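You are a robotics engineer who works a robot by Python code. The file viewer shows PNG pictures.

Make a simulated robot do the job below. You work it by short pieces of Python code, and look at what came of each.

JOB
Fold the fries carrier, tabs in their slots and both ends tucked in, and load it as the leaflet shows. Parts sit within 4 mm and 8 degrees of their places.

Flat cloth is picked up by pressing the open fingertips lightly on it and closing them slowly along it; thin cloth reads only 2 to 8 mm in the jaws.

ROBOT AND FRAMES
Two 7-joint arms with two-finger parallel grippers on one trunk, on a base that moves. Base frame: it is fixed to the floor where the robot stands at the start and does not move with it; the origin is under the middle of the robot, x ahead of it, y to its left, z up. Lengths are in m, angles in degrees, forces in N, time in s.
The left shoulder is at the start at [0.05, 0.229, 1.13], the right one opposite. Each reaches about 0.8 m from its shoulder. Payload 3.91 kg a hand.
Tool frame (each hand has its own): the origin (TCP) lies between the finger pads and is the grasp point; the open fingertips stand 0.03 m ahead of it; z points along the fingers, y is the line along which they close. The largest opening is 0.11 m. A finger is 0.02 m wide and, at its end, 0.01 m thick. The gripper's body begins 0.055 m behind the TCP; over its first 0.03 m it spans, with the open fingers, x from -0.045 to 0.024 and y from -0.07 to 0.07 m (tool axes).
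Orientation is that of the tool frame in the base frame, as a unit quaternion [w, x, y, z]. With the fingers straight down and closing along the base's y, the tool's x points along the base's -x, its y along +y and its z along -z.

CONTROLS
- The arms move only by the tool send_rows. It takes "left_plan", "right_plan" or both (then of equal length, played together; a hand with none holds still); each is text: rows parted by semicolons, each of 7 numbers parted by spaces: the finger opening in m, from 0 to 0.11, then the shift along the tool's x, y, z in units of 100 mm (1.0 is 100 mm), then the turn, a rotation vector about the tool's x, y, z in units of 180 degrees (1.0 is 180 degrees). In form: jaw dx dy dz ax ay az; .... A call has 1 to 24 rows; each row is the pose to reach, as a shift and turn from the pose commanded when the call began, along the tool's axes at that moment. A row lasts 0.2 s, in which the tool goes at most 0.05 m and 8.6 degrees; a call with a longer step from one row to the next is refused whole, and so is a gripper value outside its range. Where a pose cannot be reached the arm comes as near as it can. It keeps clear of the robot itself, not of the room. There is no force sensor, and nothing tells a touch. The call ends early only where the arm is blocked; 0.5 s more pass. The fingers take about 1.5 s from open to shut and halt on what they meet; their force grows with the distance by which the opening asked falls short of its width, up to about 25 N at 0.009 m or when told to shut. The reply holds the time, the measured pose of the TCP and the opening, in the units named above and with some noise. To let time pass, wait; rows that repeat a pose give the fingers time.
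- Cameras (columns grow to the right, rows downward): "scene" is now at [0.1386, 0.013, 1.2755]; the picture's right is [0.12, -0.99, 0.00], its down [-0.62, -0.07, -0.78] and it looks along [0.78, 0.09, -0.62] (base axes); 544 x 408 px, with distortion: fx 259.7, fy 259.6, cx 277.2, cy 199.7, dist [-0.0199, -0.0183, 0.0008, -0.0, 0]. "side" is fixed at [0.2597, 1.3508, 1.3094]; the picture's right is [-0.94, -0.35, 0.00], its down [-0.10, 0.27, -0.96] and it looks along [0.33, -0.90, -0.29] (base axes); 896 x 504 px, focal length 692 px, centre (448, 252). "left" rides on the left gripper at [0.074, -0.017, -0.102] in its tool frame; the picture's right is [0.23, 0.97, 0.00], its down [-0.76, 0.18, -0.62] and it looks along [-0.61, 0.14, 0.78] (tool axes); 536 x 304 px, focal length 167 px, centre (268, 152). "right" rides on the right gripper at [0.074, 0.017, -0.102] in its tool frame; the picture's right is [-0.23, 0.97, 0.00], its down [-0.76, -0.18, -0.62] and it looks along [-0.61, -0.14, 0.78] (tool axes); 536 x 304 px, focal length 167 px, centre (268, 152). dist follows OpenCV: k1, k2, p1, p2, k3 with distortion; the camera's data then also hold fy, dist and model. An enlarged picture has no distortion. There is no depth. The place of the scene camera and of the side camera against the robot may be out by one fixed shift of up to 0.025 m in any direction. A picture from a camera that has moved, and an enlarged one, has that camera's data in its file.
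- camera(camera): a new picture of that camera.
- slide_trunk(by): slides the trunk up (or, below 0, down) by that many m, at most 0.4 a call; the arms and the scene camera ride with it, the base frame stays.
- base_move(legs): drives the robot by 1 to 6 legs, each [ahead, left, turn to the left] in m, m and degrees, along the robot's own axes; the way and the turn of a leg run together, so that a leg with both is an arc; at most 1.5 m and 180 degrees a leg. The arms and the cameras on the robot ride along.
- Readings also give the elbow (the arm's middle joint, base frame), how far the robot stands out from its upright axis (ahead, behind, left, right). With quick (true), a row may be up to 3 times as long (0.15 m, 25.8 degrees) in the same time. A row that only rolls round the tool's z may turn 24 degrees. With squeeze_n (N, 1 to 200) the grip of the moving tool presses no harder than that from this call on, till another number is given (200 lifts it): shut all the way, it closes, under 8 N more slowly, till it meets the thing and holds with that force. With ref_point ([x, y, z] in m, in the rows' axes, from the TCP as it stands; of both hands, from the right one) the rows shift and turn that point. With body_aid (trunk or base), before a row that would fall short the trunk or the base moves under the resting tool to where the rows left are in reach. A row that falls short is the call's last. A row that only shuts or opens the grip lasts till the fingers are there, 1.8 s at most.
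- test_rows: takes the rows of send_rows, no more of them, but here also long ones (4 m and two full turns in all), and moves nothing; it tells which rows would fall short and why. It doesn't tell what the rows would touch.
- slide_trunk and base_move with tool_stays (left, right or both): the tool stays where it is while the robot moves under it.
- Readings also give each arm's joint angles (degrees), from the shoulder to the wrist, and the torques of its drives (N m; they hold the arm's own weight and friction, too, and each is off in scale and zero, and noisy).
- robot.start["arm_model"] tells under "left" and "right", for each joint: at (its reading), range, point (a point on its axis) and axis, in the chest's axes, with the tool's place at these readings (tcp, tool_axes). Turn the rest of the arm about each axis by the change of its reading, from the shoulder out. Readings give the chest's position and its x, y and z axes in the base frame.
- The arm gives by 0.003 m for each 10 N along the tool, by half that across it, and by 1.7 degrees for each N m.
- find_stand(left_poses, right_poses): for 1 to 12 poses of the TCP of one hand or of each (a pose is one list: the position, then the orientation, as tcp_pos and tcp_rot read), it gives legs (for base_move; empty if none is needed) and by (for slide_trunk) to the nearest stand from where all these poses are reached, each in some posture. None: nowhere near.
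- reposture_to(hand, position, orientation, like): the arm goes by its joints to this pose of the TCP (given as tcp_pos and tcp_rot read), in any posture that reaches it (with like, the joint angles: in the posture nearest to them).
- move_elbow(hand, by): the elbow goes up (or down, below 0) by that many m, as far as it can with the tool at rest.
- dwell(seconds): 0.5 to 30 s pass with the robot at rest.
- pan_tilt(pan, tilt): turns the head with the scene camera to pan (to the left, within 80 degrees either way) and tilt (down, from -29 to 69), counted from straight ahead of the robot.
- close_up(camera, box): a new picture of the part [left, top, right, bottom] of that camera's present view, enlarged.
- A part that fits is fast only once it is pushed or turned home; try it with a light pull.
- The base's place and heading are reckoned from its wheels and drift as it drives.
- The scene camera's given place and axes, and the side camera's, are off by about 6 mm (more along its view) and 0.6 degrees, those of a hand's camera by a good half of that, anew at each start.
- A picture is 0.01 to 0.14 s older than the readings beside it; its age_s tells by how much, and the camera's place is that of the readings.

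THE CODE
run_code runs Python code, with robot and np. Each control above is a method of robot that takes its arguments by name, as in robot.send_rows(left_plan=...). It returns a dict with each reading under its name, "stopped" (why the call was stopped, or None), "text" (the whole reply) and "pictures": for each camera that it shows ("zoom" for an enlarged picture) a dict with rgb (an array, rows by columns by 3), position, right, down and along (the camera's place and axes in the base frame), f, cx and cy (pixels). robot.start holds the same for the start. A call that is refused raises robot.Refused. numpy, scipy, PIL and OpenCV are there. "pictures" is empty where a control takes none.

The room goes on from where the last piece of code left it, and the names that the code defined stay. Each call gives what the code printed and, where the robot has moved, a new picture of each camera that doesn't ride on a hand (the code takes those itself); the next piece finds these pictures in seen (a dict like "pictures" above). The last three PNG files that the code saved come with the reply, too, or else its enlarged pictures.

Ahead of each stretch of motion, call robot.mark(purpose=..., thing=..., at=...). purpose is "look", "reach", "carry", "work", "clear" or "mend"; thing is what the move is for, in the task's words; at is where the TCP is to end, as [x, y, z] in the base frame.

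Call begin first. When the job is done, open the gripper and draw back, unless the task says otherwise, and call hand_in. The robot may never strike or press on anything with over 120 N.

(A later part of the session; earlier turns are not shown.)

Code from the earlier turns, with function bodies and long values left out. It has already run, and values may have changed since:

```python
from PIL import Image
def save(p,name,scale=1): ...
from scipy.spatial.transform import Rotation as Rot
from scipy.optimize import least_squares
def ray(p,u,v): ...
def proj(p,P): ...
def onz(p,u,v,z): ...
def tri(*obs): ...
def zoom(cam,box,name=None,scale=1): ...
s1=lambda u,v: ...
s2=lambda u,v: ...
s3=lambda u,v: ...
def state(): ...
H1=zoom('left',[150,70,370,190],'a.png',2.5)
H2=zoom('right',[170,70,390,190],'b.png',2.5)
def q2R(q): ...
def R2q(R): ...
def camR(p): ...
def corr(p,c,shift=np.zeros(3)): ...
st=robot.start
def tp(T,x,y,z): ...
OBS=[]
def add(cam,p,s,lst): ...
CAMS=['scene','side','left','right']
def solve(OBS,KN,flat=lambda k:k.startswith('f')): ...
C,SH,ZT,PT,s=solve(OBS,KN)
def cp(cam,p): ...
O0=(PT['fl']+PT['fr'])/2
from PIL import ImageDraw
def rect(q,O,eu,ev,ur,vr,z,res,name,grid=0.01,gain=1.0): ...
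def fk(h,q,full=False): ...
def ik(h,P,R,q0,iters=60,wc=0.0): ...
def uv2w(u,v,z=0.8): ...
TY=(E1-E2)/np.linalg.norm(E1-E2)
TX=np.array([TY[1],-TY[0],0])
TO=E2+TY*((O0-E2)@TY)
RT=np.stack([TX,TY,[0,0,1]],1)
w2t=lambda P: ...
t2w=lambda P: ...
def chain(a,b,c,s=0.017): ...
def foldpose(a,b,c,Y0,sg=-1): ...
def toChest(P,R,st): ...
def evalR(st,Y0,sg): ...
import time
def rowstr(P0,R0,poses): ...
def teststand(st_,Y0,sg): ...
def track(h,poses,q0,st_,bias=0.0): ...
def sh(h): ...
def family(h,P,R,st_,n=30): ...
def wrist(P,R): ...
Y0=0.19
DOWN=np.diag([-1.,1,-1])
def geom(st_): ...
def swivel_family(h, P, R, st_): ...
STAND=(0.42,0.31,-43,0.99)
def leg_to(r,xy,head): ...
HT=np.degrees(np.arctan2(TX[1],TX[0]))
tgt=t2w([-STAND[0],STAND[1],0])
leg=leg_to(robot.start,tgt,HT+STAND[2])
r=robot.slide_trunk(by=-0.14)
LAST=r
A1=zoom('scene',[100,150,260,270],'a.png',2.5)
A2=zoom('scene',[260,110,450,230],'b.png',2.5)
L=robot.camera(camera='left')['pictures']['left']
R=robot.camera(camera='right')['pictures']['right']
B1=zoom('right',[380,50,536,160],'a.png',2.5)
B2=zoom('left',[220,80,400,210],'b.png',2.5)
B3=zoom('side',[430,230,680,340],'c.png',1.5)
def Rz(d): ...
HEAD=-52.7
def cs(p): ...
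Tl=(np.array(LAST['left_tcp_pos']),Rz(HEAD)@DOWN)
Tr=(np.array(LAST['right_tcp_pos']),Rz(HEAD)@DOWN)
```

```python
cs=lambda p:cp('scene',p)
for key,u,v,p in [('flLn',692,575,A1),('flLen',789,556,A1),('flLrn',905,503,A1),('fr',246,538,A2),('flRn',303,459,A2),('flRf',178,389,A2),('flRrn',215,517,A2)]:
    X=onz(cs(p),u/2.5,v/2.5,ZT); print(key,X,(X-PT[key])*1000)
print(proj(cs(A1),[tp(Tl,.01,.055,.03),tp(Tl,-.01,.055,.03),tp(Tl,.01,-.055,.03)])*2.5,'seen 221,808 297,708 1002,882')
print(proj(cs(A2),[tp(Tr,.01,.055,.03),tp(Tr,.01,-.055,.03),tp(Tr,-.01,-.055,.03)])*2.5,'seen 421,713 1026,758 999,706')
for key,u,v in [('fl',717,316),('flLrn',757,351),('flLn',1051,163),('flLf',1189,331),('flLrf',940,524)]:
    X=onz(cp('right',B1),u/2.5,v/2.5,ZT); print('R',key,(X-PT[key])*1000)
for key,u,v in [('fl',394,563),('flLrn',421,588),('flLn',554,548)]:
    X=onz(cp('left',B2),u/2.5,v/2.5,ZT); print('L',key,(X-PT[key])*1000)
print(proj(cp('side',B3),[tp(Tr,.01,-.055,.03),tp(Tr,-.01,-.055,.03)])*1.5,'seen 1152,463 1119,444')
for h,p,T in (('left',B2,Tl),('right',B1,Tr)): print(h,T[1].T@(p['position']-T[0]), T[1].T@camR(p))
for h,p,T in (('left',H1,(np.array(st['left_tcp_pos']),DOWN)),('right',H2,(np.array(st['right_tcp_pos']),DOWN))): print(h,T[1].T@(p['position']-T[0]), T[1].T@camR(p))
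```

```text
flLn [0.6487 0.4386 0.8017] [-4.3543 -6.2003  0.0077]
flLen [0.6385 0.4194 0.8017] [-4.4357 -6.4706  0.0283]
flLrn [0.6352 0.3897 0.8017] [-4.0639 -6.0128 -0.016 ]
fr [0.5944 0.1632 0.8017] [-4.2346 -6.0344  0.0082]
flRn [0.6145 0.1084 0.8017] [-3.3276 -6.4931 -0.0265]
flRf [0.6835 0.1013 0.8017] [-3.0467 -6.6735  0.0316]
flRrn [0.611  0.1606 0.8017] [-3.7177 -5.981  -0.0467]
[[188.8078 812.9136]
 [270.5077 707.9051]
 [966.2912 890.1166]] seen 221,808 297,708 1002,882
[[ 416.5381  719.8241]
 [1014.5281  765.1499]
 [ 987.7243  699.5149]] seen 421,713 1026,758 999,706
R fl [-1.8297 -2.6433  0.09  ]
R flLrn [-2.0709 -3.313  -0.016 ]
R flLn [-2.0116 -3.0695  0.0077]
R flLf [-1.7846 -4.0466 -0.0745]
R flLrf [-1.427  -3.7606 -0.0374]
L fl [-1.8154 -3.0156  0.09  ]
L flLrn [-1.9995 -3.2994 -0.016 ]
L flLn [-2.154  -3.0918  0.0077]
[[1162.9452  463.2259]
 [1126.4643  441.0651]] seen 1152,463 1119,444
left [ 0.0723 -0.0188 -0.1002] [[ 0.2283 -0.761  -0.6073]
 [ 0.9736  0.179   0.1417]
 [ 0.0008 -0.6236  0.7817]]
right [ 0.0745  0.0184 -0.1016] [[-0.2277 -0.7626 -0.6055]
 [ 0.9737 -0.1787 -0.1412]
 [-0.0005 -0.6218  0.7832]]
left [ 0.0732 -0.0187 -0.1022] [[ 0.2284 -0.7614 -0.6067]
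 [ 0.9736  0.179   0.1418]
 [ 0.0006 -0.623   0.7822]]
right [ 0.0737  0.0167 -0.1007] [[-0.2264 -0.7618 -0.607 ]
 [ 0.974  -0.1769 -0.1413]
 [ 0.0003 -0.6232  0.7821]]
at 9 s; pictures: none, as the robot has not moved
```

```python
# general bundle adjustment. obs: (cam,pic,u,v,key,snap); snap -> epoch, tool poses
SN={0:dict(ep=0,left=(np.array(st['left_tcp_pos']),DOWN),right=(np.array(st['right_tcp_pos']),DOWN)),
    1:dict(ep=1,left=(np.array(LAST['left_tcp_pos']),q2R(LAST['left_tcp_rot'])),right=(np.array(LAST['right_tcp_pos']),q2R(LAST['right_tcp_rot'])))}
OB=[]
def fkey(k):
    if k[0] in 'LR' and k[1] in '+-':
        return ('left' if k[0]=='L' else 'right',{'n':0.01,'f':-0.01,'o':0}[k[2]],(1 if k[1]=='+' else -1)*(0.063 if k[2]=='o' else 0.055),0.03)
    return k
for cam,p,u,v,k in OBS: OB.append((cam,p,u,v,fkey(k),0))
def add2(cam,p,s,snap,lst):
    p={k:v for k,v in p.items() if k!='rgb'}
    for key,u,v in lst: OB.append((cam,p,u/s,v/s,fkey(key) if isinstance(key,str) else key,snap))
add2('scene',A1,2.5,1,[('flLn',692,575),('flLen',789,556),('flLrn',905,503),('L+n',221,808),('L+f',297,708),('L-n',1002,882)])
add2('scene',A2,2.5,1,[('fr',246,538),('flRn',303,459),('flRf',178,389),('flRrn',215,517),('R+n',421,713),('R-n',1026,758),('R-f',999,706),('nut1',597,429)])
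add2('right',B1,2.5,1,[('fl',717,316),('flLrn',757,351),('flLn',1051,163),('flLf',1189,331),('flLrf',940,524),('flLen',919,229)])
add2('left',B2,2.5,1,[('fl',394,563),('flLrn',421,588),('flLn',554,548),('L+n',772,306),('L+f',720,401)])
add2('side',B3,1.5,1,[('R-n',1152,463),('R-f',1119,444),('flRn',343,537)])
XC0={'left':(np.array([0.0735,-0.0175,-0.1015]),np.array([[0.2283,-0.7612,-0.607],[0.9736,0.179,0.1417],[0,-0.623,0.7822]])),
     'right':(np.array([0.0735,0.0175,-0.1015]),np.array([[-0.2283,-0.7612,-0.607],[0.9736,-0.179,-0.1417],[0,-0.623,0.7822]]))}
for h in XC0: U_,_,V_=np.linalg.svd(XC0[h][1]); XC0[h]=(XC0[h][0],U_@V_)
def handcam(h,p,T,c):
    q=dict(p); R=T[1]@XC0[h][1]; q['position']=T[0]+T[1]@XC0[h][0]; q['right'],q['down'],q['along']=R[:,0],R[:,1],R[:,2]
    return corr(q,c)
def xf(q,Rm,t):
    q=dict(q); q['position']=Rm@q['position']+t
    for k in('right','down','along'): q[k]=Rm@q[k]
    return q
def BA(OB,SN,flat=lambda k:k.startswith('f')):
    keys=sorted({o[4] for o in OB if isinstance(o[4],str)}); eps=sorted({s['ep'] for s in SN.values()}-{0}); sns=sorted(SN)
    X0=[]
    for k in keys:
        if k in PT: X0.append(PT[k]); continue
        ob=[(cp(o[0],o[1]),o[2],o[3]) for o in OB if o[4]==k]; X0.append(tri(*ob)[0] if len(ob)>1 else onz(*ob[0],ZT))
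    n1=28; n2=n1+3*len(eps); n3=n2+15*len(sns)
    x0=np.concatenate([np.concatenate([C[c] for c in CAMS]),SH,[ZT],np.zeros(n3-n1),np.ravel(X0)])
    groups={}
    for i,o in enumerate(OB): groups.setdefault((id(o[1]),o[0],o[5]),[]).append(i)
    def unpack(x):
        Cc={c:x[6*i:6*i+6] for i,c in enumerate(CAMS)}; E={0:(np.eye(3),np.zeros(3))}
        for i,e in enumerate(eps):
            d=x[n1+3*i:n1+3*i+3]; Rm=Rot.from_rotvec([0,0,d[2]]).as_matrix(); c0=np.array([0.6,0.3,0]); E[e]=(Rm,c0-Rm@c0+np.array([d[0],d[1],0]))
        S={}
        for i,s in enumerate(sns):
            d=x[n2+15*i:n2+15*i+15]; S[s]=dict(ep=SN[s]['ep'],sc=d[12:15])
            for j,h in enumerate(('left','right')): S[s][h]=(SN[s][h][0]+d[6*j:6*j+3],Rot.from_rotvec(d[6*j+3:6*j+6]).as_matrix()@SN[s][h][1])
        return Cc,x[24:27],x[27],E,S,dict(zip(keys,x[n3:].reshape(-1,3)))
    def res(x):
        Cc,sh_,zt,E,S,P=unpack(x); r=np.zeros((len(OB),2))
        for (pid,cam,s),idx in groups.items():
            p=OB[idx[0]][1]; Rm,t=E[S[s]['ep']]
            if cam=='side': q=corr(p,Cc[cam],sh_)
            elif cam=='scene': q=xf(corr(p,Cc[cam],sh_+S[s]['sc']),Rm,t)
            else: q=xf(handcam(cam,p,S[s][cam],Cc[cam]),Rm,t)
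            X=np.array([P[OB[i][4]] if isinstance(OB[i][4],str) else Rm@tp(S[s][OB[i][4][0]],*OB[i][4][1:])+t for i in idx])
            dist=np.linalg.norm(X-q['position'],axis=1); sig=np.hypot(0.7,0.00025/dist*p['f'])
            r[idx]=(proj(q,X)-np.array([OB[i][2:4] for i in idx]))/sig[:,None]
        r=list(r.ravel())
        for c in CAMS:
            s=1 if c in('scene','side') else 0.55
            r+=list(Cc[c][:3]/(0.004*s))+list(Cc[c][3:]/(np.radians(0.4)*s))
        r+=list(sh_/0.012)+list(x[n1:n2]/0.02)
        r+=list(x[n2:n3]/np.tile([0.0007]*3+[0.0012]*3+[0.0007]*3+[0.0012]*3+[0.0003]*3,len(sns)))
        r+=[(P[k][2]-zt)/0.0002 for k in keys if flat(k)]
        return np.array(r)
    s=least_squares(res,x0,loss='soft_l1',x_scale=0.001,max_nfev=40)
    print('cost',s.cost,len(s.fun))
    for i,o in enumerate(OB):
        if np.abs(s.fun[2*i:2*i+2]).max()>2: print(o[0],o[4],o[5],s.fun[2*i:2*i+2])
    return unpack(s.x)
t0=time.time()
C,SH,ZT,EP,SS,PT=BA(OB,SN); print(time.time()-t0)
print(SH,ZT); 
for c in CAMS: print(c,C[c][:3]*1000,np.degrees(C[c][3:]))
print(EP[1][1],np.degrees(np.arctan2(EP[1][0][1,0],EP[1][0][0,0])))
for s in SS: print(s,[(SS[s][h][0]-SN[s][h][0])*1000 for h in('left','right')],SS[s]['sc']*1000)
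for k in ('fl','fr','flLn','flRn','farL','farR'): print(k,PT[k],EP[1][0].T@(PT[k]-EP[1][1]))
```

```text
cost 55.55109671904316 292
right redtop 0 [0.4068 2.4233]
right ('right', 0.01, -0.055, 0.03) 0 [-0.2491 -2.2159]
left ('left', -0.01, 0.055, 0.03) 0 [-0.8952  2.1403]
scene ('right', 0.01, 0.055, 0.03) 0 [3.0897 0.7382]
scene ('right', 0.01, 0.055, 0.03) 1 [3.0675 0.8436]
scene ('right', -0.01, -0.055, 0.03) 1 [-0.2464 -6.1244]
side ('right', -0.01, -0.055, 0.03) 1 [-2.3643 -0.8912]
1.7353761196136475
[0.     0.0137 0.0066] 0.8016810315963189
scene [-2.1077  3.0641 -2.2876] [-0.0321  0.1525 -0.0322]
side [ 0.7054 -1.7637  0.8299] [ 0.3263  0.1833 -0.1526]
left [ 2.9678 -2.6861  1.8115] [-0.0364 -0.0187  0.0517]
right [-2.2186 -1.6262  3.6237] [-0.0724 -0.016  -0.1676]
[0.0024 0.0033 0.    ] -0.02905213168270707
0 [array([ 0.4811, -0.1545,  0.1948]), array([-0.4437,  0.2541, -0.5978])] [-0.0033 -0.0089 -0.1613]
1 [array([-0.4979, -1.1492, -0.1271]), array([0.4591, 0.6573, 0.4394])] [0.0046 0.0225 0.1559]
fl [0.6228 0.3956 0.8016] [0.6202 0.3926 0.8016]
fr [0.5981 0.1686 0.8017] [0.5957 0.1656 0.8017]
flLn [0.6529 0.4437 0.8017] [0.6503 0.4407 0.8017]
flRn [0.6174 0.1143 0.8017] [0.615  0.1114 0.8017]
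farL [0.882  0.3687 0.8017] [0.8794 0.3658 0.8017]
farR [0.858  0.1403 0.8016] [0.8555 0.1375 0.8016]
at 9 s; pictures: none, as the robot has not moved
```

```python
from scipy.spatial.transform import Slerp
Rm_,t_=EP[1]; PK={k:Rm_.T@(v-t_) for k,v in PT.items()}
ev=PK['fl']-PK['fr']; ev[2]=0; ev/=np.linalg.norm(ev); eu2=(PK['farL']-PK['fl'])+(PK['farR']-PK['fr']); eu2[2]=0; eu2/=np.linalg.norm(eu2)
eu=np.array([ev[1],-ev[0],0])+eu2; eu/=np.linalg.norm(eu); ev=np.array([-eu[1],eu[0],0]); O1=(PK['fl']+PK['fr'])/2
TO=TO+(O1-O0)*[1,1,0]; O0=O1
cs=lambda p:cp('scene',p)
print('edge pts',[w2t(onz(cs(p),u/2.5,v/2.5,0.80)) for p,u,v in ((A1,1350,592),(A1,1120,712),(A1,700,935),(A2,10,868),(A2,700,550),(A2,1050,385))])
X,e=tri((cs(A2),925/2.5,282/2.5),(xf(cp('side',B3),Rm_.T,-Rm_.T@t_),1130/1.5,140/1.5)); print('cam corner',SS[1]['right'][1].T@(X-SS[1]['right'][0]),e)
CMD={h:[SS[1][h][0].copy(),Rz(-52.65)@DOWN,0.11] for h in('left','right')}
NAV={'left':2,'right':2}
def T2W(P,R): return t2w(P),RT@R
def ang(R): return np.degrees(np.linalg.norm(Rot.from_matrix(R).as_rotvec()))
def path(h,wps,dp=0.04,da=8.0,n=None,smooth=True,ease=True):
    # wps: list of (jaw,P,R) in base frame; returns rows along a corner-rounded path
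    pts=[(CMD[h][2],CMD[h][0],CMD[h][1])]+list(wps); D=[]
    for a,b in zip(pts[:-1],pts[1:]):
        m=max(2,int(np.ceil(max(np.linalg.norm(b[1]-a[1])/dp,ang(a[2].T@b[2])/da,abs(b[0]-a[0])/0.02)*20)))
        rv=Rot.from_matrix(a[2].T@b[2]).as_rotvec()
        for s in np.linspace(0,1,m,endpoint=False): D.append((a[0]+s*(b[0]-a[0]),a[1]+s*(b[1]-a[1]),a[2]@Rot.from_rotvec(rv*s).as_matrix()))
    D.append(pts[-1]); N=len(D)-1
    if n is None: n=int(np.ceil(N/20-1e-6))+(1 if ease else 0)
    w=np.ones(n)
    if ease and n>=3: w[0]=w[-1]=0.5
    ss=np.cumsum(w)/w.sum()
    return [D[int(round(s*N))] for s in ss]
def test(**k):
    return robot.test_rows(**{h+'_plan':rowstr(CMD[h][0],CMD[h][1],v) for h,v in k.items()})['text']
def report(r,free=()):
    for h in('left','right'):
        d=np.array(r[h+'_tcp_pos'])-CMD[h][0]; rv=np.degrees(Rot.from_matrix(q2R(r[h+'_tcp_rot'])@CMD[h][1].T).as_rotvec())
        print(h,'at',w2t(r[h+'_tcp_pos']),'err mm',(RT.T@d*1000).round(1),'deg',(RT.T@rv).round(2),'open',r[h+'_opening'],'q',r[h+'_joint angles'],'tq',r[h+'_joint torques'])
        if h in free and np.linalg.norm(d)<0.003:
            NAV[h]+=1; CMD[h][0]=CMD[h][0]+d/min(NAV[h],8)
    print('t',r['t'],'chest',r['chest position'],'stopped',r['stopped'],[l for l in r['text'].split('\n') if l.split(':')[0] not in robot.start])
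def go(free=(),kw={},**k):
    global LAST
    n=max(len(v) for v in k.values()); k={h:list(v)+[v[-1]]*(n-len(v)) for h,v in k.items()}
    nc=int(np.ceil(n/24)); per=int(np.ceil(n/nc))
    for i in range(0,n,per):
        r=robot.send_rows(**{h+'_plan':rowstr(CMD[h][0],CMD[h][1],v[i:i+per]) for h,v in k.items()},**kw); LAST=r
        for h,v in k.items(): j,P,R=v[i:i+per][-1]; CMD[h]=[np.array(P),np.array(R),j]
        if r['stopped'] or 'short' in r['text']: print('!!!',r['text']); break
    report(r,free); return r
VH=0.1445
Pp=O0+0.0595*eu+VH*ev; Rp=np.stack([-ev,-eu,[0,0,-1]],1)
Pf,Rf=T2W([0.2325,Y0-0.0595,0],DOWN)
def atz(P,z): P=np.array(P,float); P[2]=z; return P
print(w2t(Pp),ang(CMD['left'][1].T@Rp))
Rmid=Rz(68)@CMD['left'][1]
wl=[(0.07,atz((CMD['left'][0]+Pp)/2,0.93),Rmid),(0.055,atz(Pp,0.86),Rp),(0.055,atz(Pp,0.829),Rp),(0.055,atz((Pp+Pf)/2,0.829),Rz(-46)@Rp),(0.055,atz(Pf,0.829),Rf)]
print(test(left=wl))
```

```text
edge pts [array([0.0007, 0.0461, 0.8   ]), array([-0.0016,  0.1071,  0.8   ]), array([-0.0059,  0.202 ,  0.8   ]), array([-0.0028,  0.0424,  0.8   ]), array([-0.0107, -0.2355,  0.8   ]), array([-0.0147, -0.4398,  0.8   ])]
cam corner [ 0.0898  0.015  -0.0976] [0.0001, 0.0001]
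[0.1302 0.1477 0.8016] 136.54425202220173
every row is in reach
at 9 s; pictures: scene, side
```

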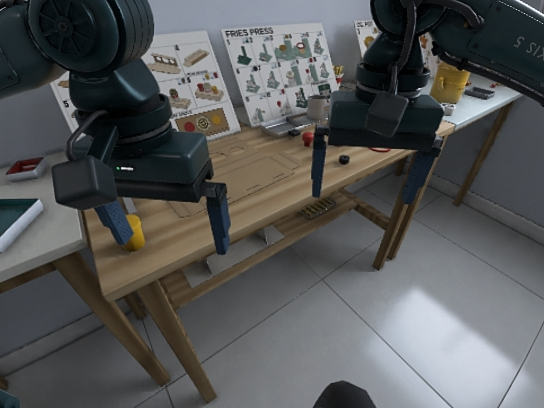

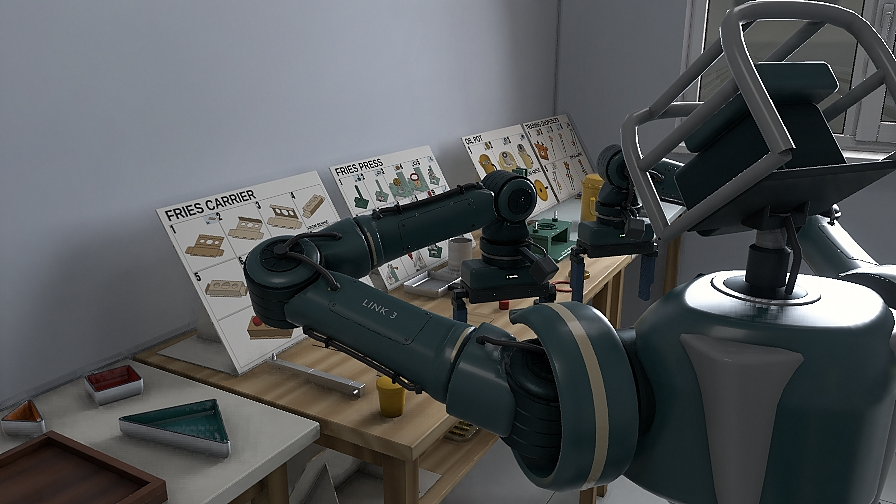

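```python
robot.mark(purpose='reach',thing='fries carrier',at=[float(x) for x in atz(Pp,0.829)])
rows=path('left',[(0.07,atz((CMD['left'][0]+Pp)/2,0.935),Rmid),(0.055,atz(Pp,0.88),Rz(-15)@Rp),(0.055,atz(Pp,0.842),Rp)])
print(len(rows)); r=go(left=rows,free=('left','right'))
p=zoom('scene',[130,130,330,260],'a.png',2.5)
L=robot.camera(camera='left')['pictures']['left']; save(L,'b.png',2)
S=robot.camera(camera='scene')['pictures']['scene']
W2=zoom('scene',[90,150,400,310])
rect(cs(W2),TO,TX,TY,(-0.06,0.38),(-0.3,0.35),0.80,0.0005,'c.png',0.02,1.4)
```

```text
19
left at [0.1295 0.1484 0.8401] err mm [-0.7  0.6 -1.9] deg [-0.25  0.05 -0.06] open 0.0555 q [125.9, 38.3, -137.4, 89.8, 119.6, -69.4, 170.9] tq [16.12, -1.15, 7.04, -2.07, 0.13, -0.08, 0.01]
right at [-0.161  -0.0218  0.9549] err mm [-0.8 -1.1 -1.7] deg [0.   0.   0.08] open 0.1101 q [103.6, 23.9, -78.2, 98.3, -74.6, 105.0, -102.3] tq [13.42, 0.86, 5.84, -0.8, -0.08, -0.06, -0.11]
t 13.5 chest [0.1653, 0.6609, 0.9895] stopped None ["left joints allow a turn about the tool's z of: [350.0, 0.0]"]
at 14 s; pictures: scene, side, a.png, b.png, c.png
```

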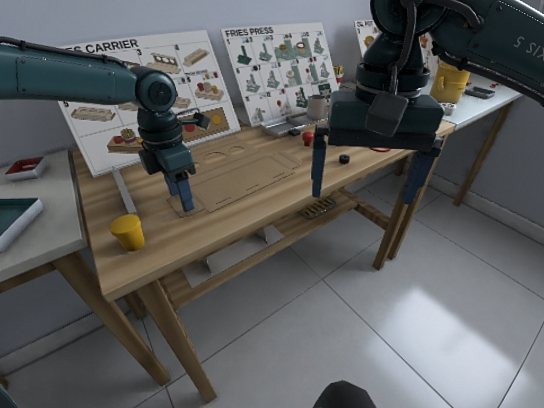

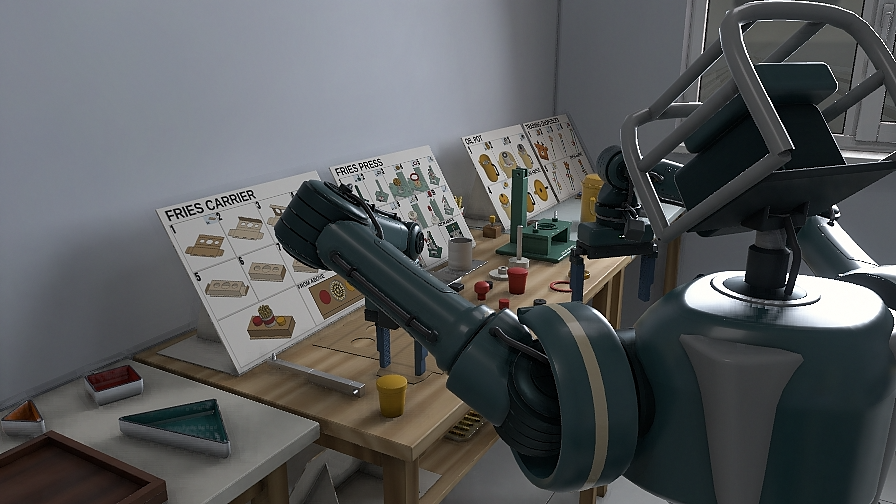

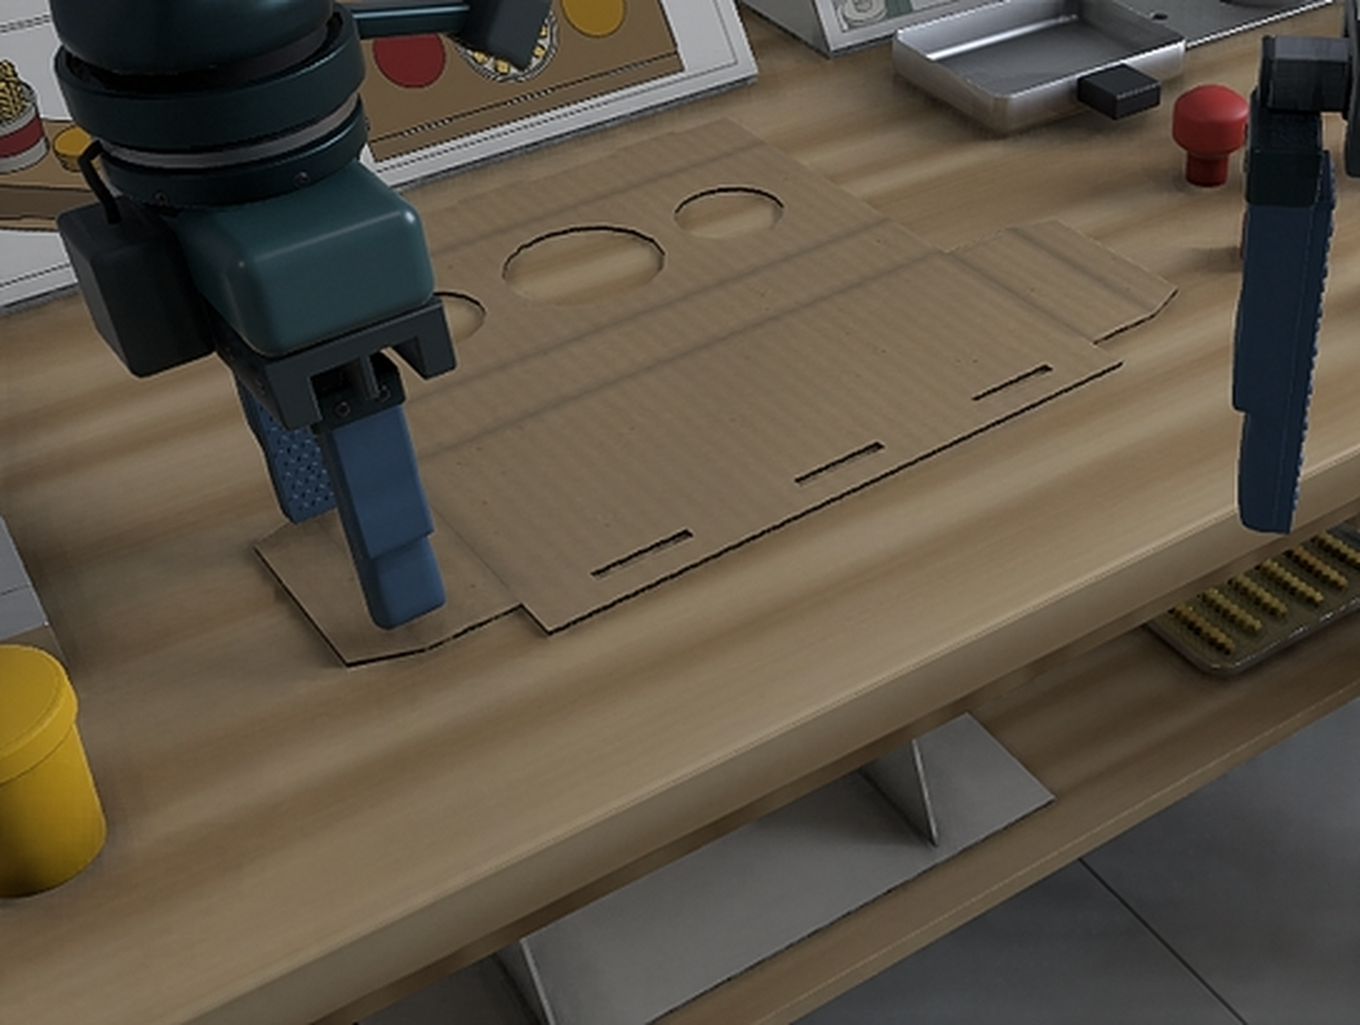

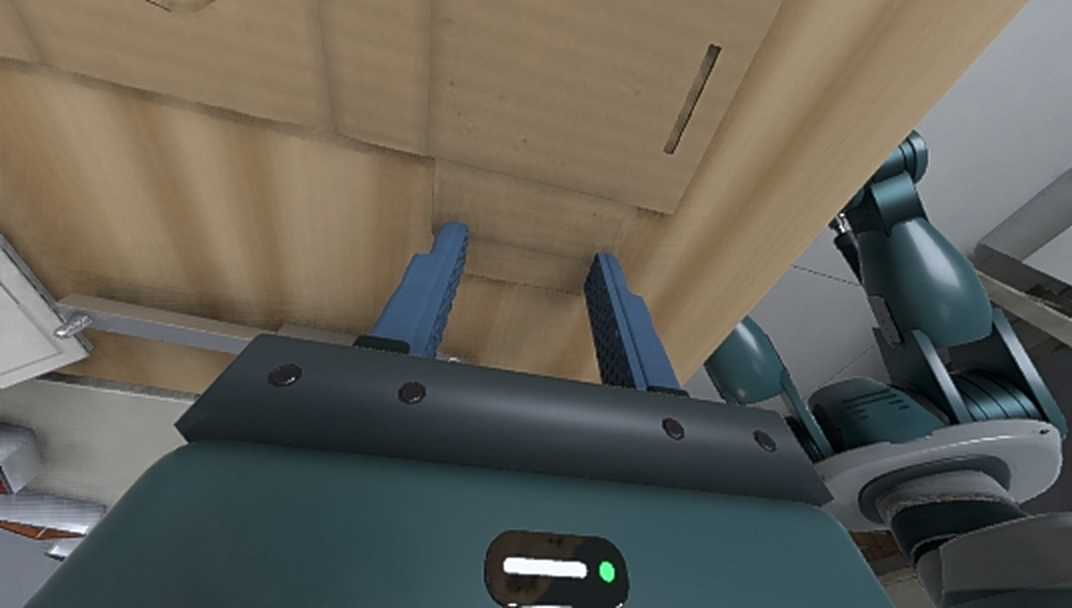

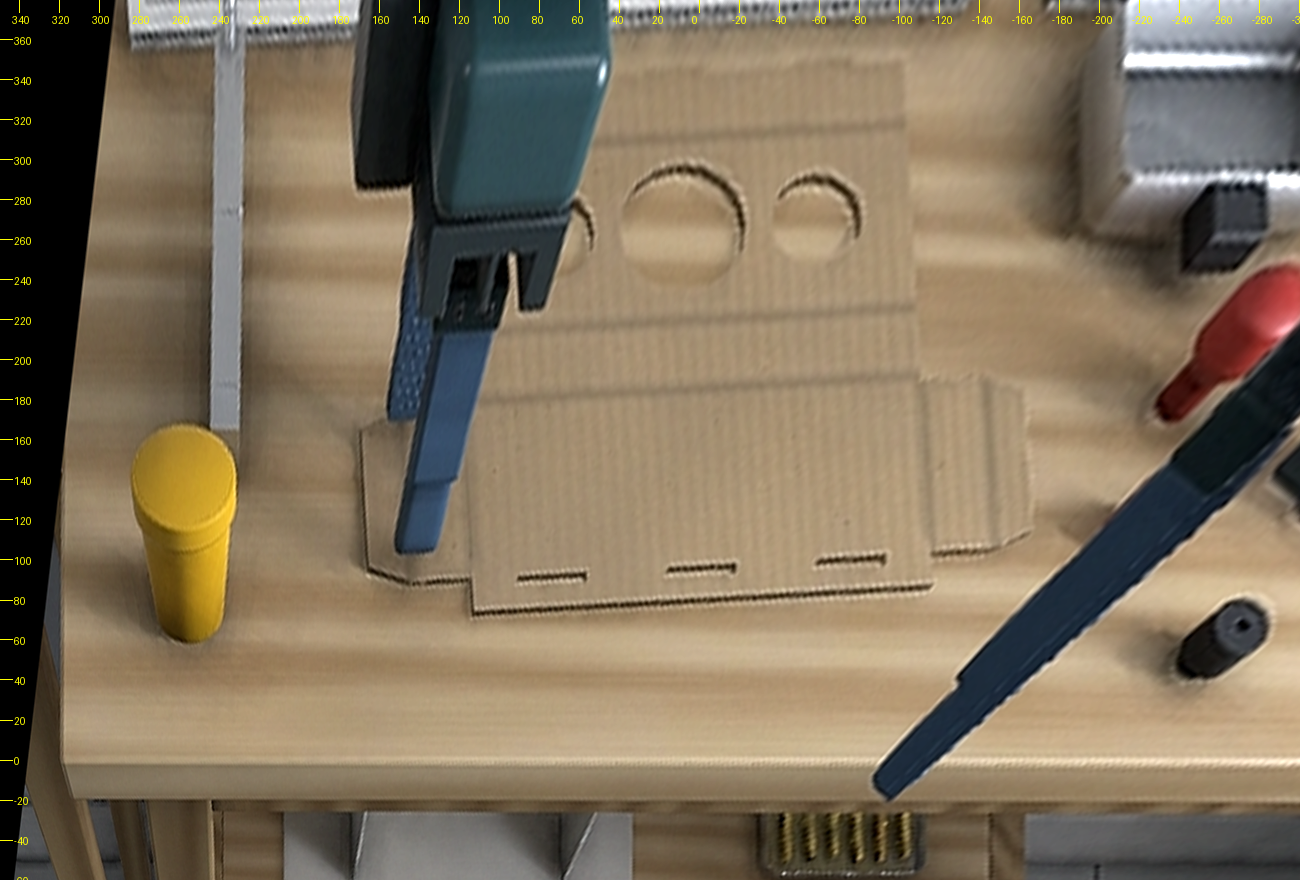

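```python
ZP=0.8290
TH=-ang(Rp.T@Rf); print(TH)
pp=w2t(Pp); pf=w2t(Pf); pf[0]-=0.002; Pf=t2w(pf)
def dragpose(s):
    X=pp[0]+(pf[0]-pp[0])*s; Y=pp[1]+(pf[1]-pp[1])*max(0,(s-0.55)/0.45)
    return (0.055,t2w([X,Y,ZP]),Rz(TH*s)@Rp)
robot.mark(purpose='work',thing='fries carrier',at=[float(x) for x in atz(Pf,ZP)])
rows=[(0.055,atz(Pp,z),Rp) for z in (0.836,0.832,ZP,ZP)]+[dragpose(s) for s in (0.02,0.06,0.12,0.18,0.24,0.28,0.30)]
r=go(left=rows,free=('right',))
def outline(O,eu_,ev_,z=None):
    pts=[(0,114.5),(16.3,114.5),(16.3,146),(24.5,166),(93.8,166),(102.7,146),(102.7,114.5),(261.5,114.5)]
    pts=pts+[(u,-v) for u,v in pts[::-1]]
    return np.array([atz(O+u/1000*eu_+v/1000*ev_,ZT if z is None else z) for u,v in pts+[pts[0]]])
def overlay(q,lines,name,scale=2.5,col=(0,255,255)):
    im=Image.fromarray(q['rgb']); im=im.resize((int(im.width*scale),int(im.height*scale)),Image.LANCZOS); d=ImageDraw.Draw(im)
    for L_ in lines:
        uv=proj(q,L_)*scale
        if len(uv)==1: x,y=uv[0]; d.ellipse([x-3,y-3,x+3,y+3],outline=col)
        else: d.line([tuple(x) for x in uv],fill=col,width=1)
    im.save(name)
def blank_from_holder():
    P,R=CMD['left'][:2]; e_v=-R[:,0]; e_u=-R[:,1]; return P-0.0595*e_u-VH*e_v,e_u,e_v
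p=cs(zoom('scene',[130,120,350,280])); overlay(p,[outline(*blank_from_holder())],'a.png')
```

```text
-93.33050972245974
left at [0.1587 0.1488 0.8319] err mm [-1.6  1.1  2.9] deg [0.   0.   0.16] open 0.0557 q [115.0, 42.5, -123.5, 82.9, 110.6, -77.2, 141.3] tq [12.56, -0.73, 4.86, -1.29, -0.19, 0.27, -0.12]
right at [-0.1613 -0.0211  0.9561] err mm [-0.8 -0.1  0. ] deg [-0.11  0.03 -0.07] open 0.1101 q [103.7, 23.9, -78.2, 98.2, -74.6, 105.0, -102.3] tq [13.22, 0.65, 5.74, -0.79, -0.07, -0.07, -0.09]
t 16.1 chest [0.1645, 0.6606, 0.9903] stopped None ["left joints allow a turn about the tool's z of: [310.0, -30.0]"]
at 16 s; pictures: scene, side, a.png
```

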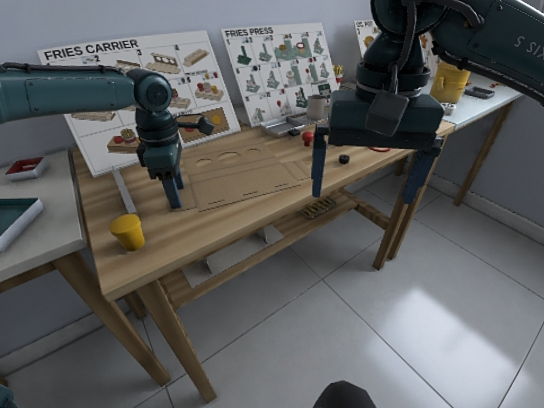

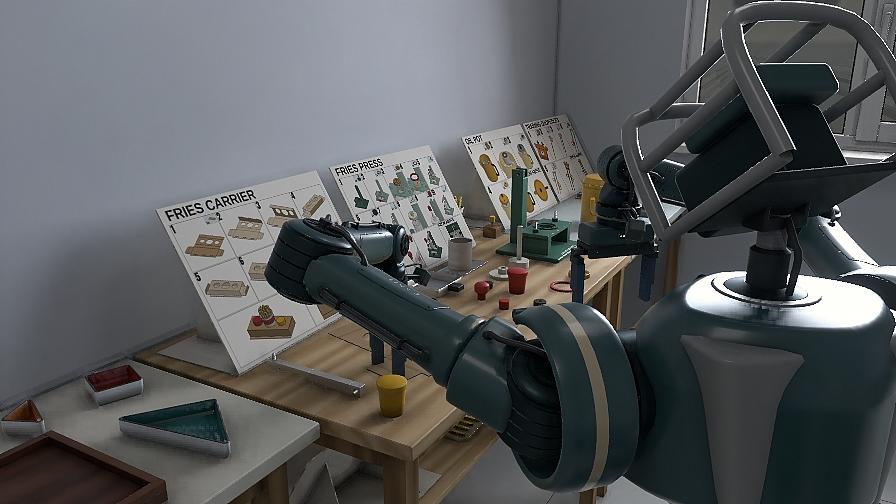

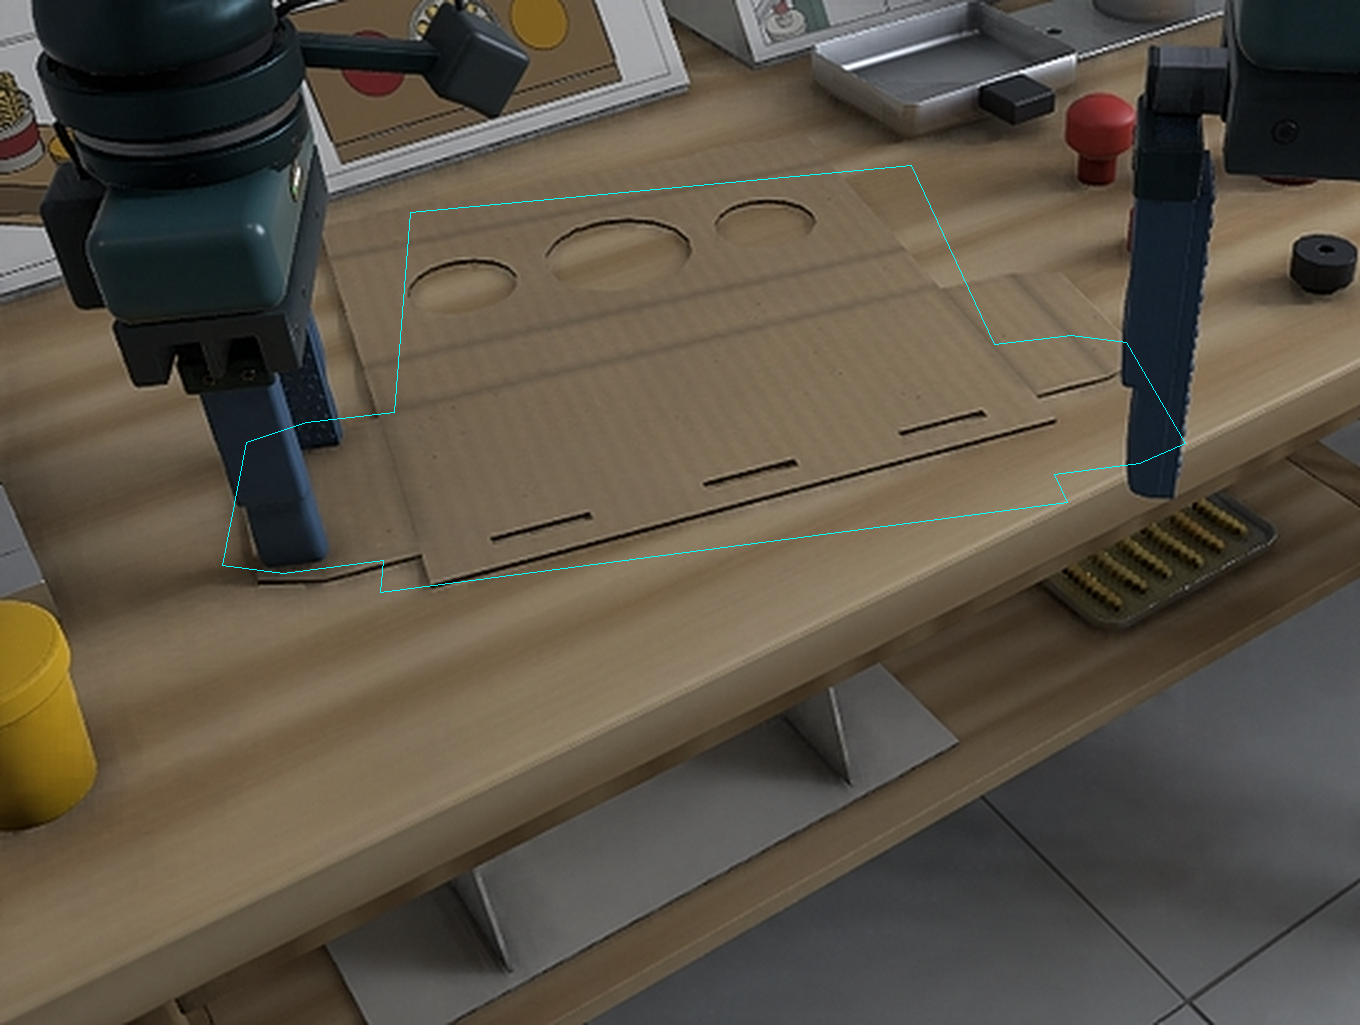

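```python
def fitblank(obs,z=None):
    # obs: (q,scale,[(u_mm,v_mm,px,py)])
    A=[];B=[]
    for q,s,l in obs:
        for u,v,x,y in l: A.append([u/1000,v/1000]); B.append(onz(q,x/s,y/s,ZT if z is None else z)[:2])
    A=np.array(A);B=np.array(B);a=A-A.mean(0);b=B-B.mean(0)
    th=np.arctan2((a[:,0]*b[:,1]-a[:,1]*b[:,0]).sum(),(a*b).sum()); R2=np.array([[np.cos(th),-np.sin(th)],[np.sin(th),np.cos(th)]])
    O=B.mean(0)-R2@A.mean(0); print('res mm',((A@R2.T+O-B)*1000).round(1).tolist())
    O=np.array([*O,ZT]); e_u=np.array([*R2[:,0],0]); e_v=np.array([*R2[:,1],0])
    print('O table',w2t(O),'u heading',np.degrees(th)-HT); return O,e_u,e_v
BL=fitblank([(p,2.5,[(0,114.5,430,584),(0,-114.5,1055,420),(16.3,114.5,421,554),(24.5,166,258,579),(16.3,-114.5,1038,395),(16.3,146,325,578)])])
def inblank(P): d=np.array(P)-BL[0]; return np.array([d@BL[1],d@BL[2]])*1000
T=(np.array(LAST['left_tcp_pos']),q2R(LAST['left_tcp_rot']))
for sy in (1,-1): print(sy,inblank(tp(T,0,sy*0.0325,0.03)))
print(inblank(T[0]))
z=zoom('left',[170,60,370,180],'a.png',2.5)
z=zoom('side',[340,320,440,390],'b.png',1.3)
```

```text
res mm [[0.2, -0.3], [-0.3, -1.3], [0.1, -0.2], [0.1, 0.7], [-0.2, 0.6], [0.1, 0.6]]
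O table [0.0632 0.0189 0.8017] u heading -12.695539360584446
1 [ 32.7516 154.4558]
-1 [ 96.3739 141.1441]
[ 64.5627 147.7999]
at 16 s; pictures: a.png, b.png
```

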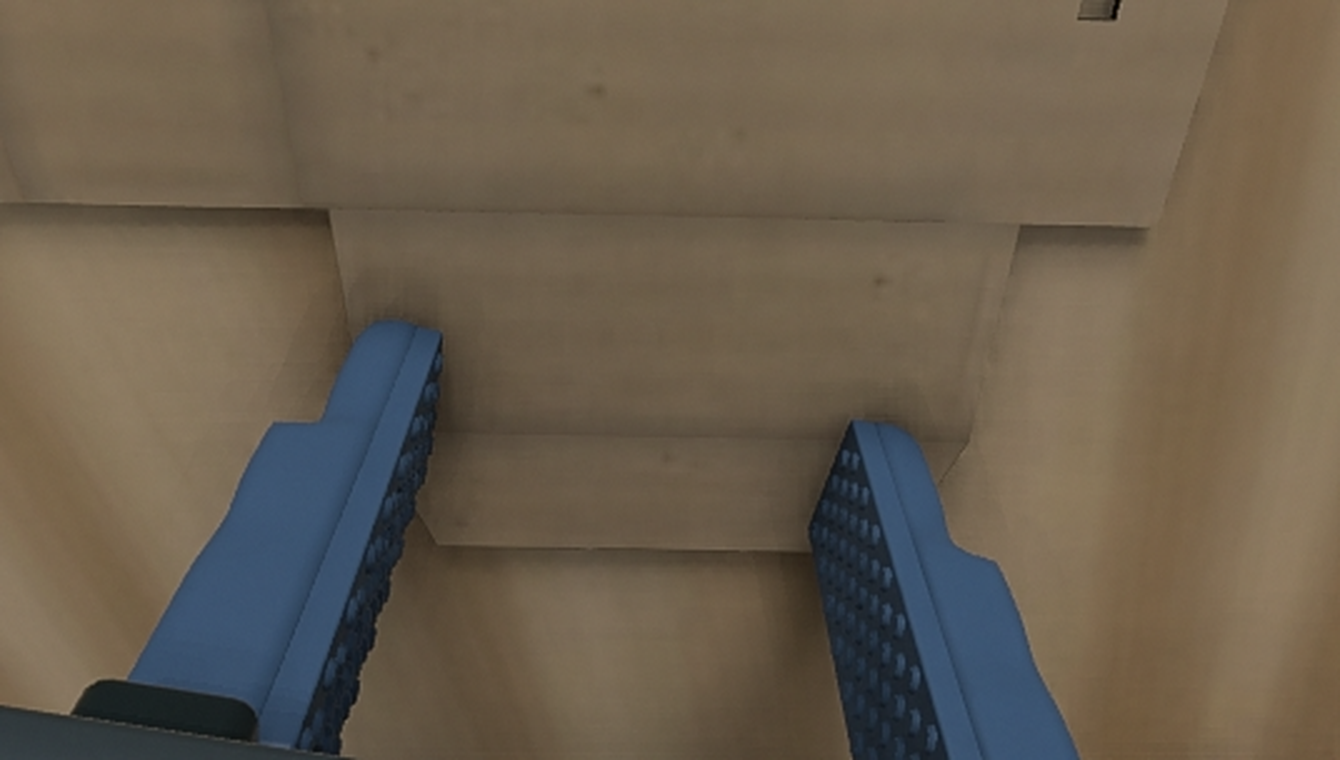

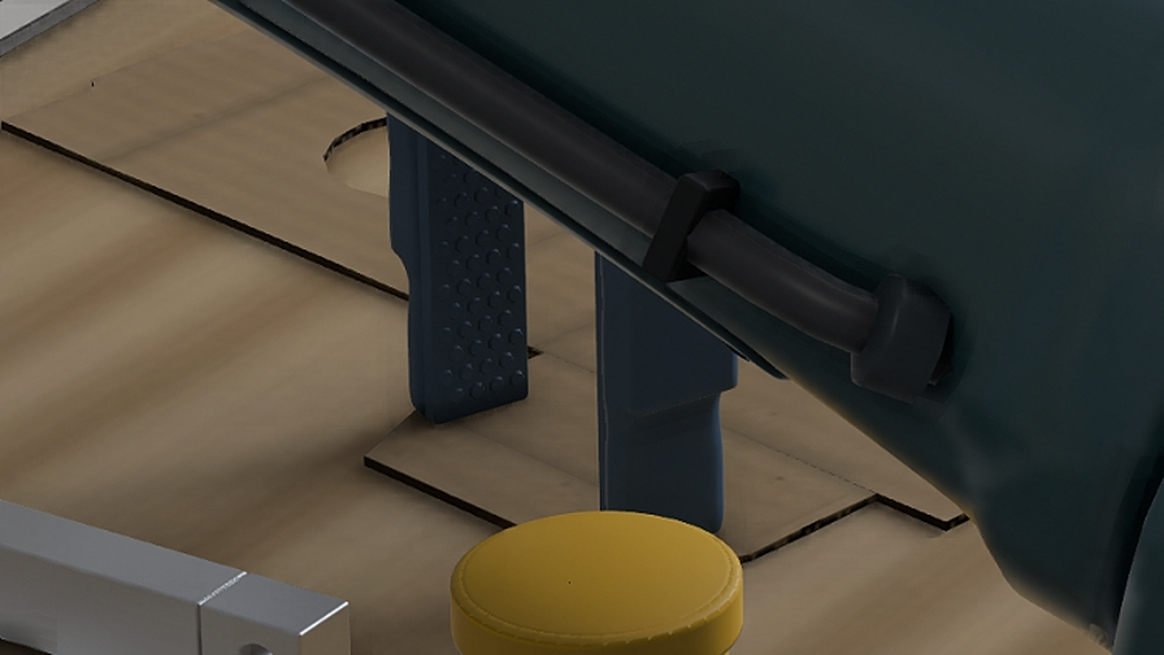

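```python
ZP=0.8258
rows=[dragpose(0.30),dragpose(0.30)]+[dragpose(s) for s in (0.33,0.39,0.47,0.55,0.61,0.64)]
r=go(left=rows,free=('right',))
p=cs(zoom('scene',[130,120,350,280])); 
def carry(BL,Pa,Ra,Pb,Rb):
    M=Rb@Ra.T; return atz(Pb+M@(BL[0]-Pa),ZT),M@BL[1],M@BL[2]
BLp=carry(BL,*dragpose(0.30)[1:],*dragpose(0.64)[1:])
overlay(p,[outline(*BLp)],'a.png')
z=zoom('left',[170,60,370,180],'b.png',2)
```

```text
left at [0.1915 0.1444 0.831 ] err mm [-2.9  0.1  5.2] deg [-0.23  0.28  0.07] open 0.0546 q [110.5, 41.1, -119.7, 73.1, 109.9, -79.9, 103.2] tq [11.24, -0.91, 3.55, -1.66, -0.39, 0.67, -0.15]
right at [-0.1615 -0.0207  0.9564] err mm [-0.9  0.3  0.3] deg [-0.14 -0.08  0.03] open 0.1101 q [103.6, 23.9, -78.2, 98.3, -74.7, 105.0, -102.3] tq [13.05, 0.91, 5.66, -0.74, -0.05, -0.04, -0.07]
t 18.1 chest [0.1643, 0.6616, 0.9905] stopped None ["left joints allow a turn about the tool's z of: [270.0, -70.0]"]
at 18 s; pictures: scene, side, a.png, b.png
```

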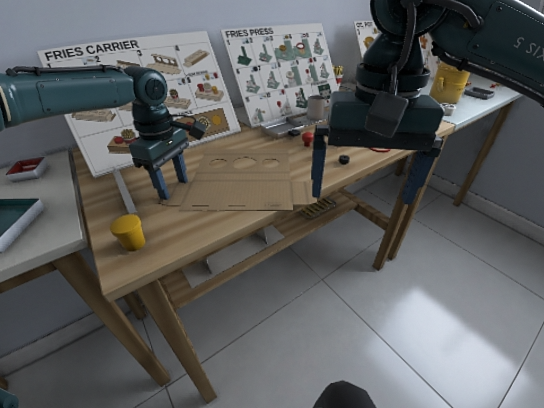

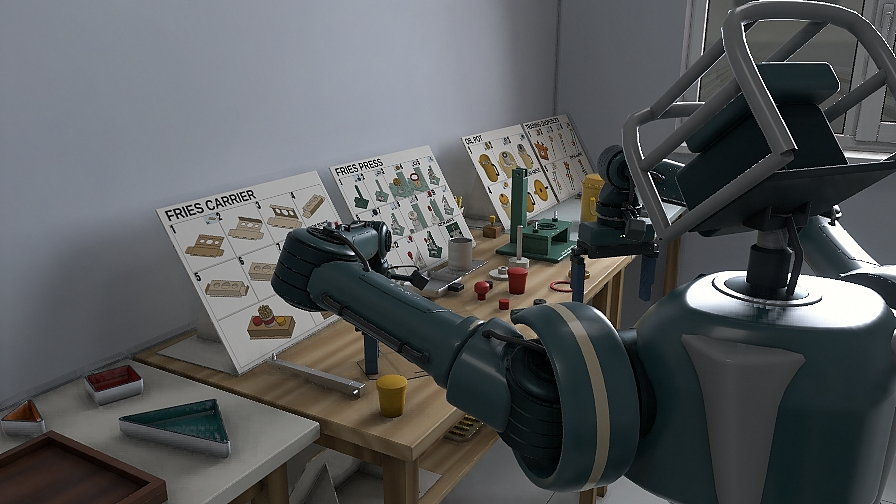

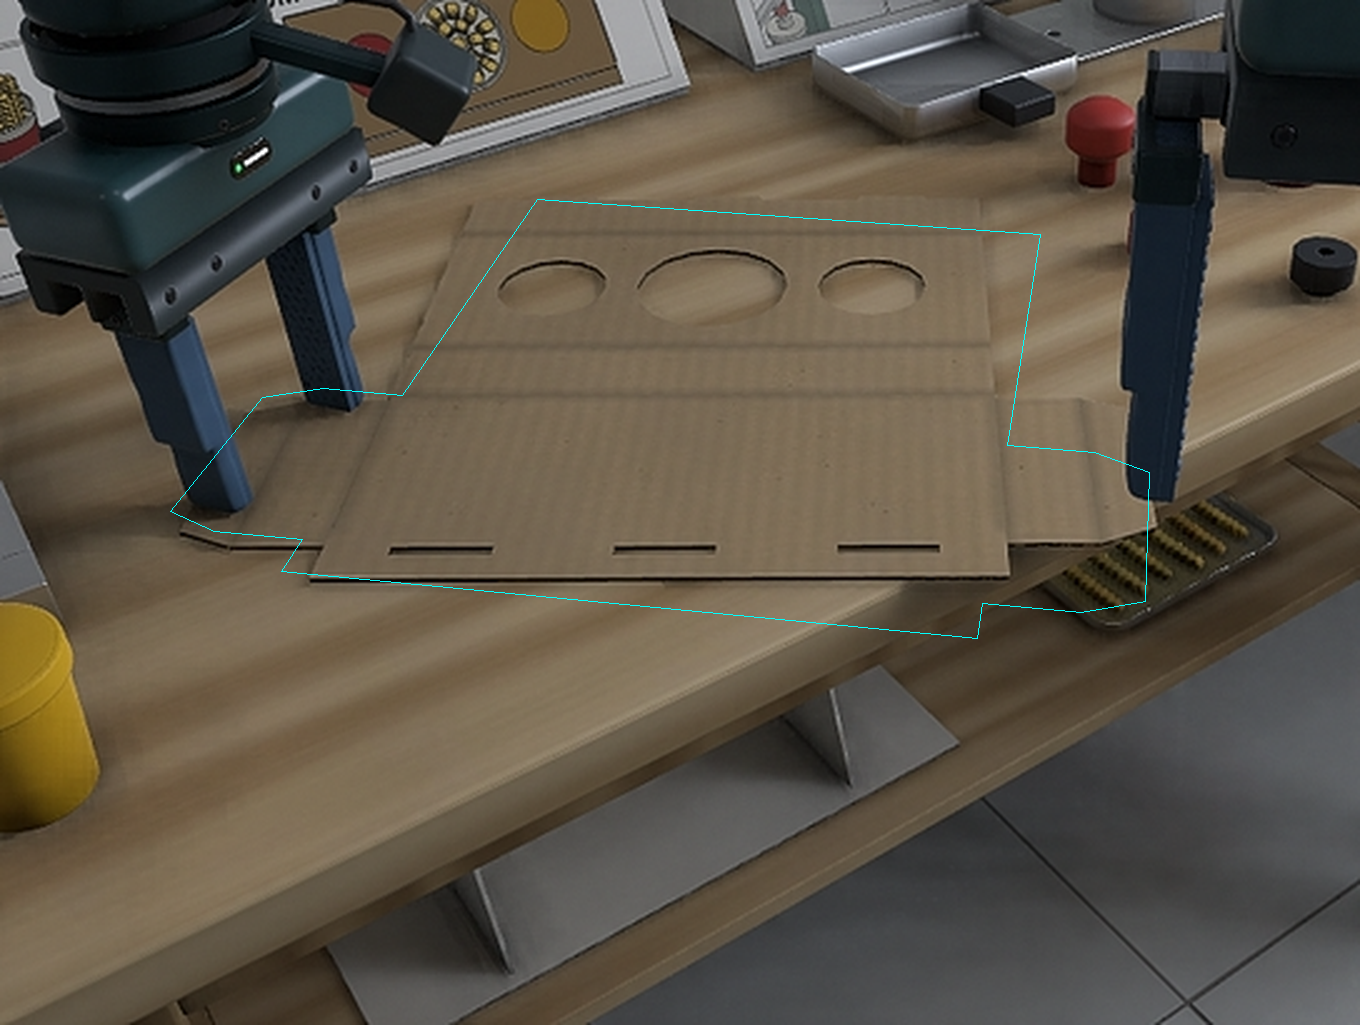

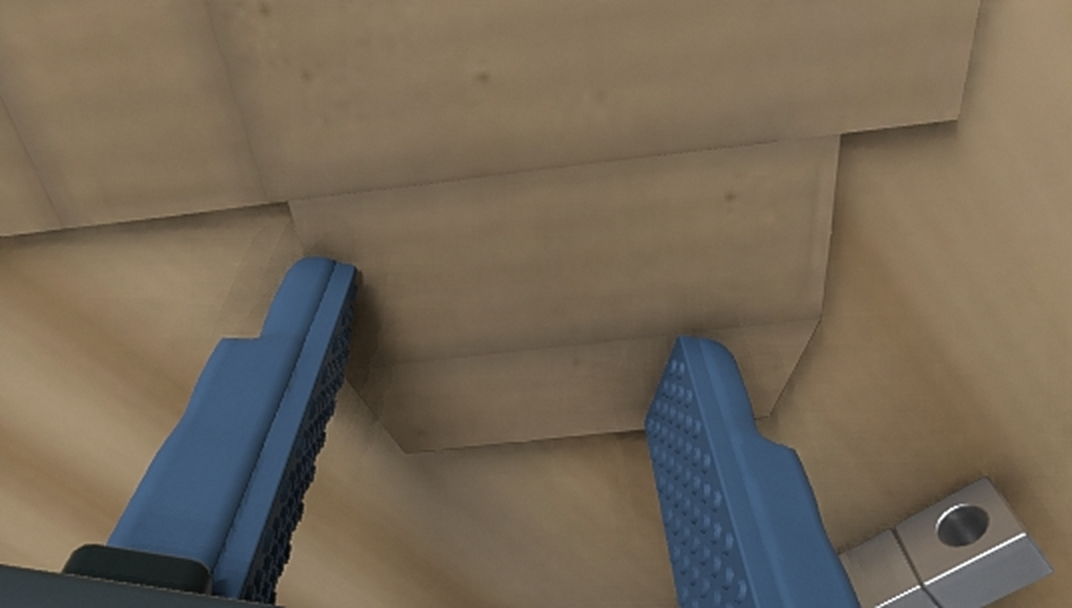

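```python
BL=fitblank([(p,2.5,[(0,114.5,310,577),(0,-114.5,1009,574),(16.3,114.5,322,546),(24.5,166,180,531),(16.3,-114.5,1010,543),(16.3,146,228,546),(261.5,-114.5,980,199),(261.5,114.5,471,204)])])
T=(np.array(LAST['left_tcp_pos']),q2R(LAST['left_tcp_rot']))
for sy in (1,-1): print(sy,inblank(tp(T,0,sy*0.0325,0.03)))
print(inblank(T[0]), 'hand u heading',np.degrees(np.arctan2(*(-T[1][:,1])[[1,0]]))-HT)
z=zoom('side',[330,330,430,400],'a.png',1.3)
z=zoom('scene',[150,170,240,225],'b.png',2.3)
```

```text
res mm [[-0.6, 0.7], [-1.0, -0.3], [-0.6, -0.0], [0.3, 1.0], [0.2, 0.2], [-0.6, 0.3], [0.6, 0.8], [1.6, -2.6]]
O table [0.048  0.0688 0.8017] u heading -35.91518004727639
1 [ 41.3598 156.5138]
-1 [102.2788 133.845 ]
[ 71.8655 145.3634] hand u heading -56.32609640182401
at 18 s; pictures: a.png, b.png
```

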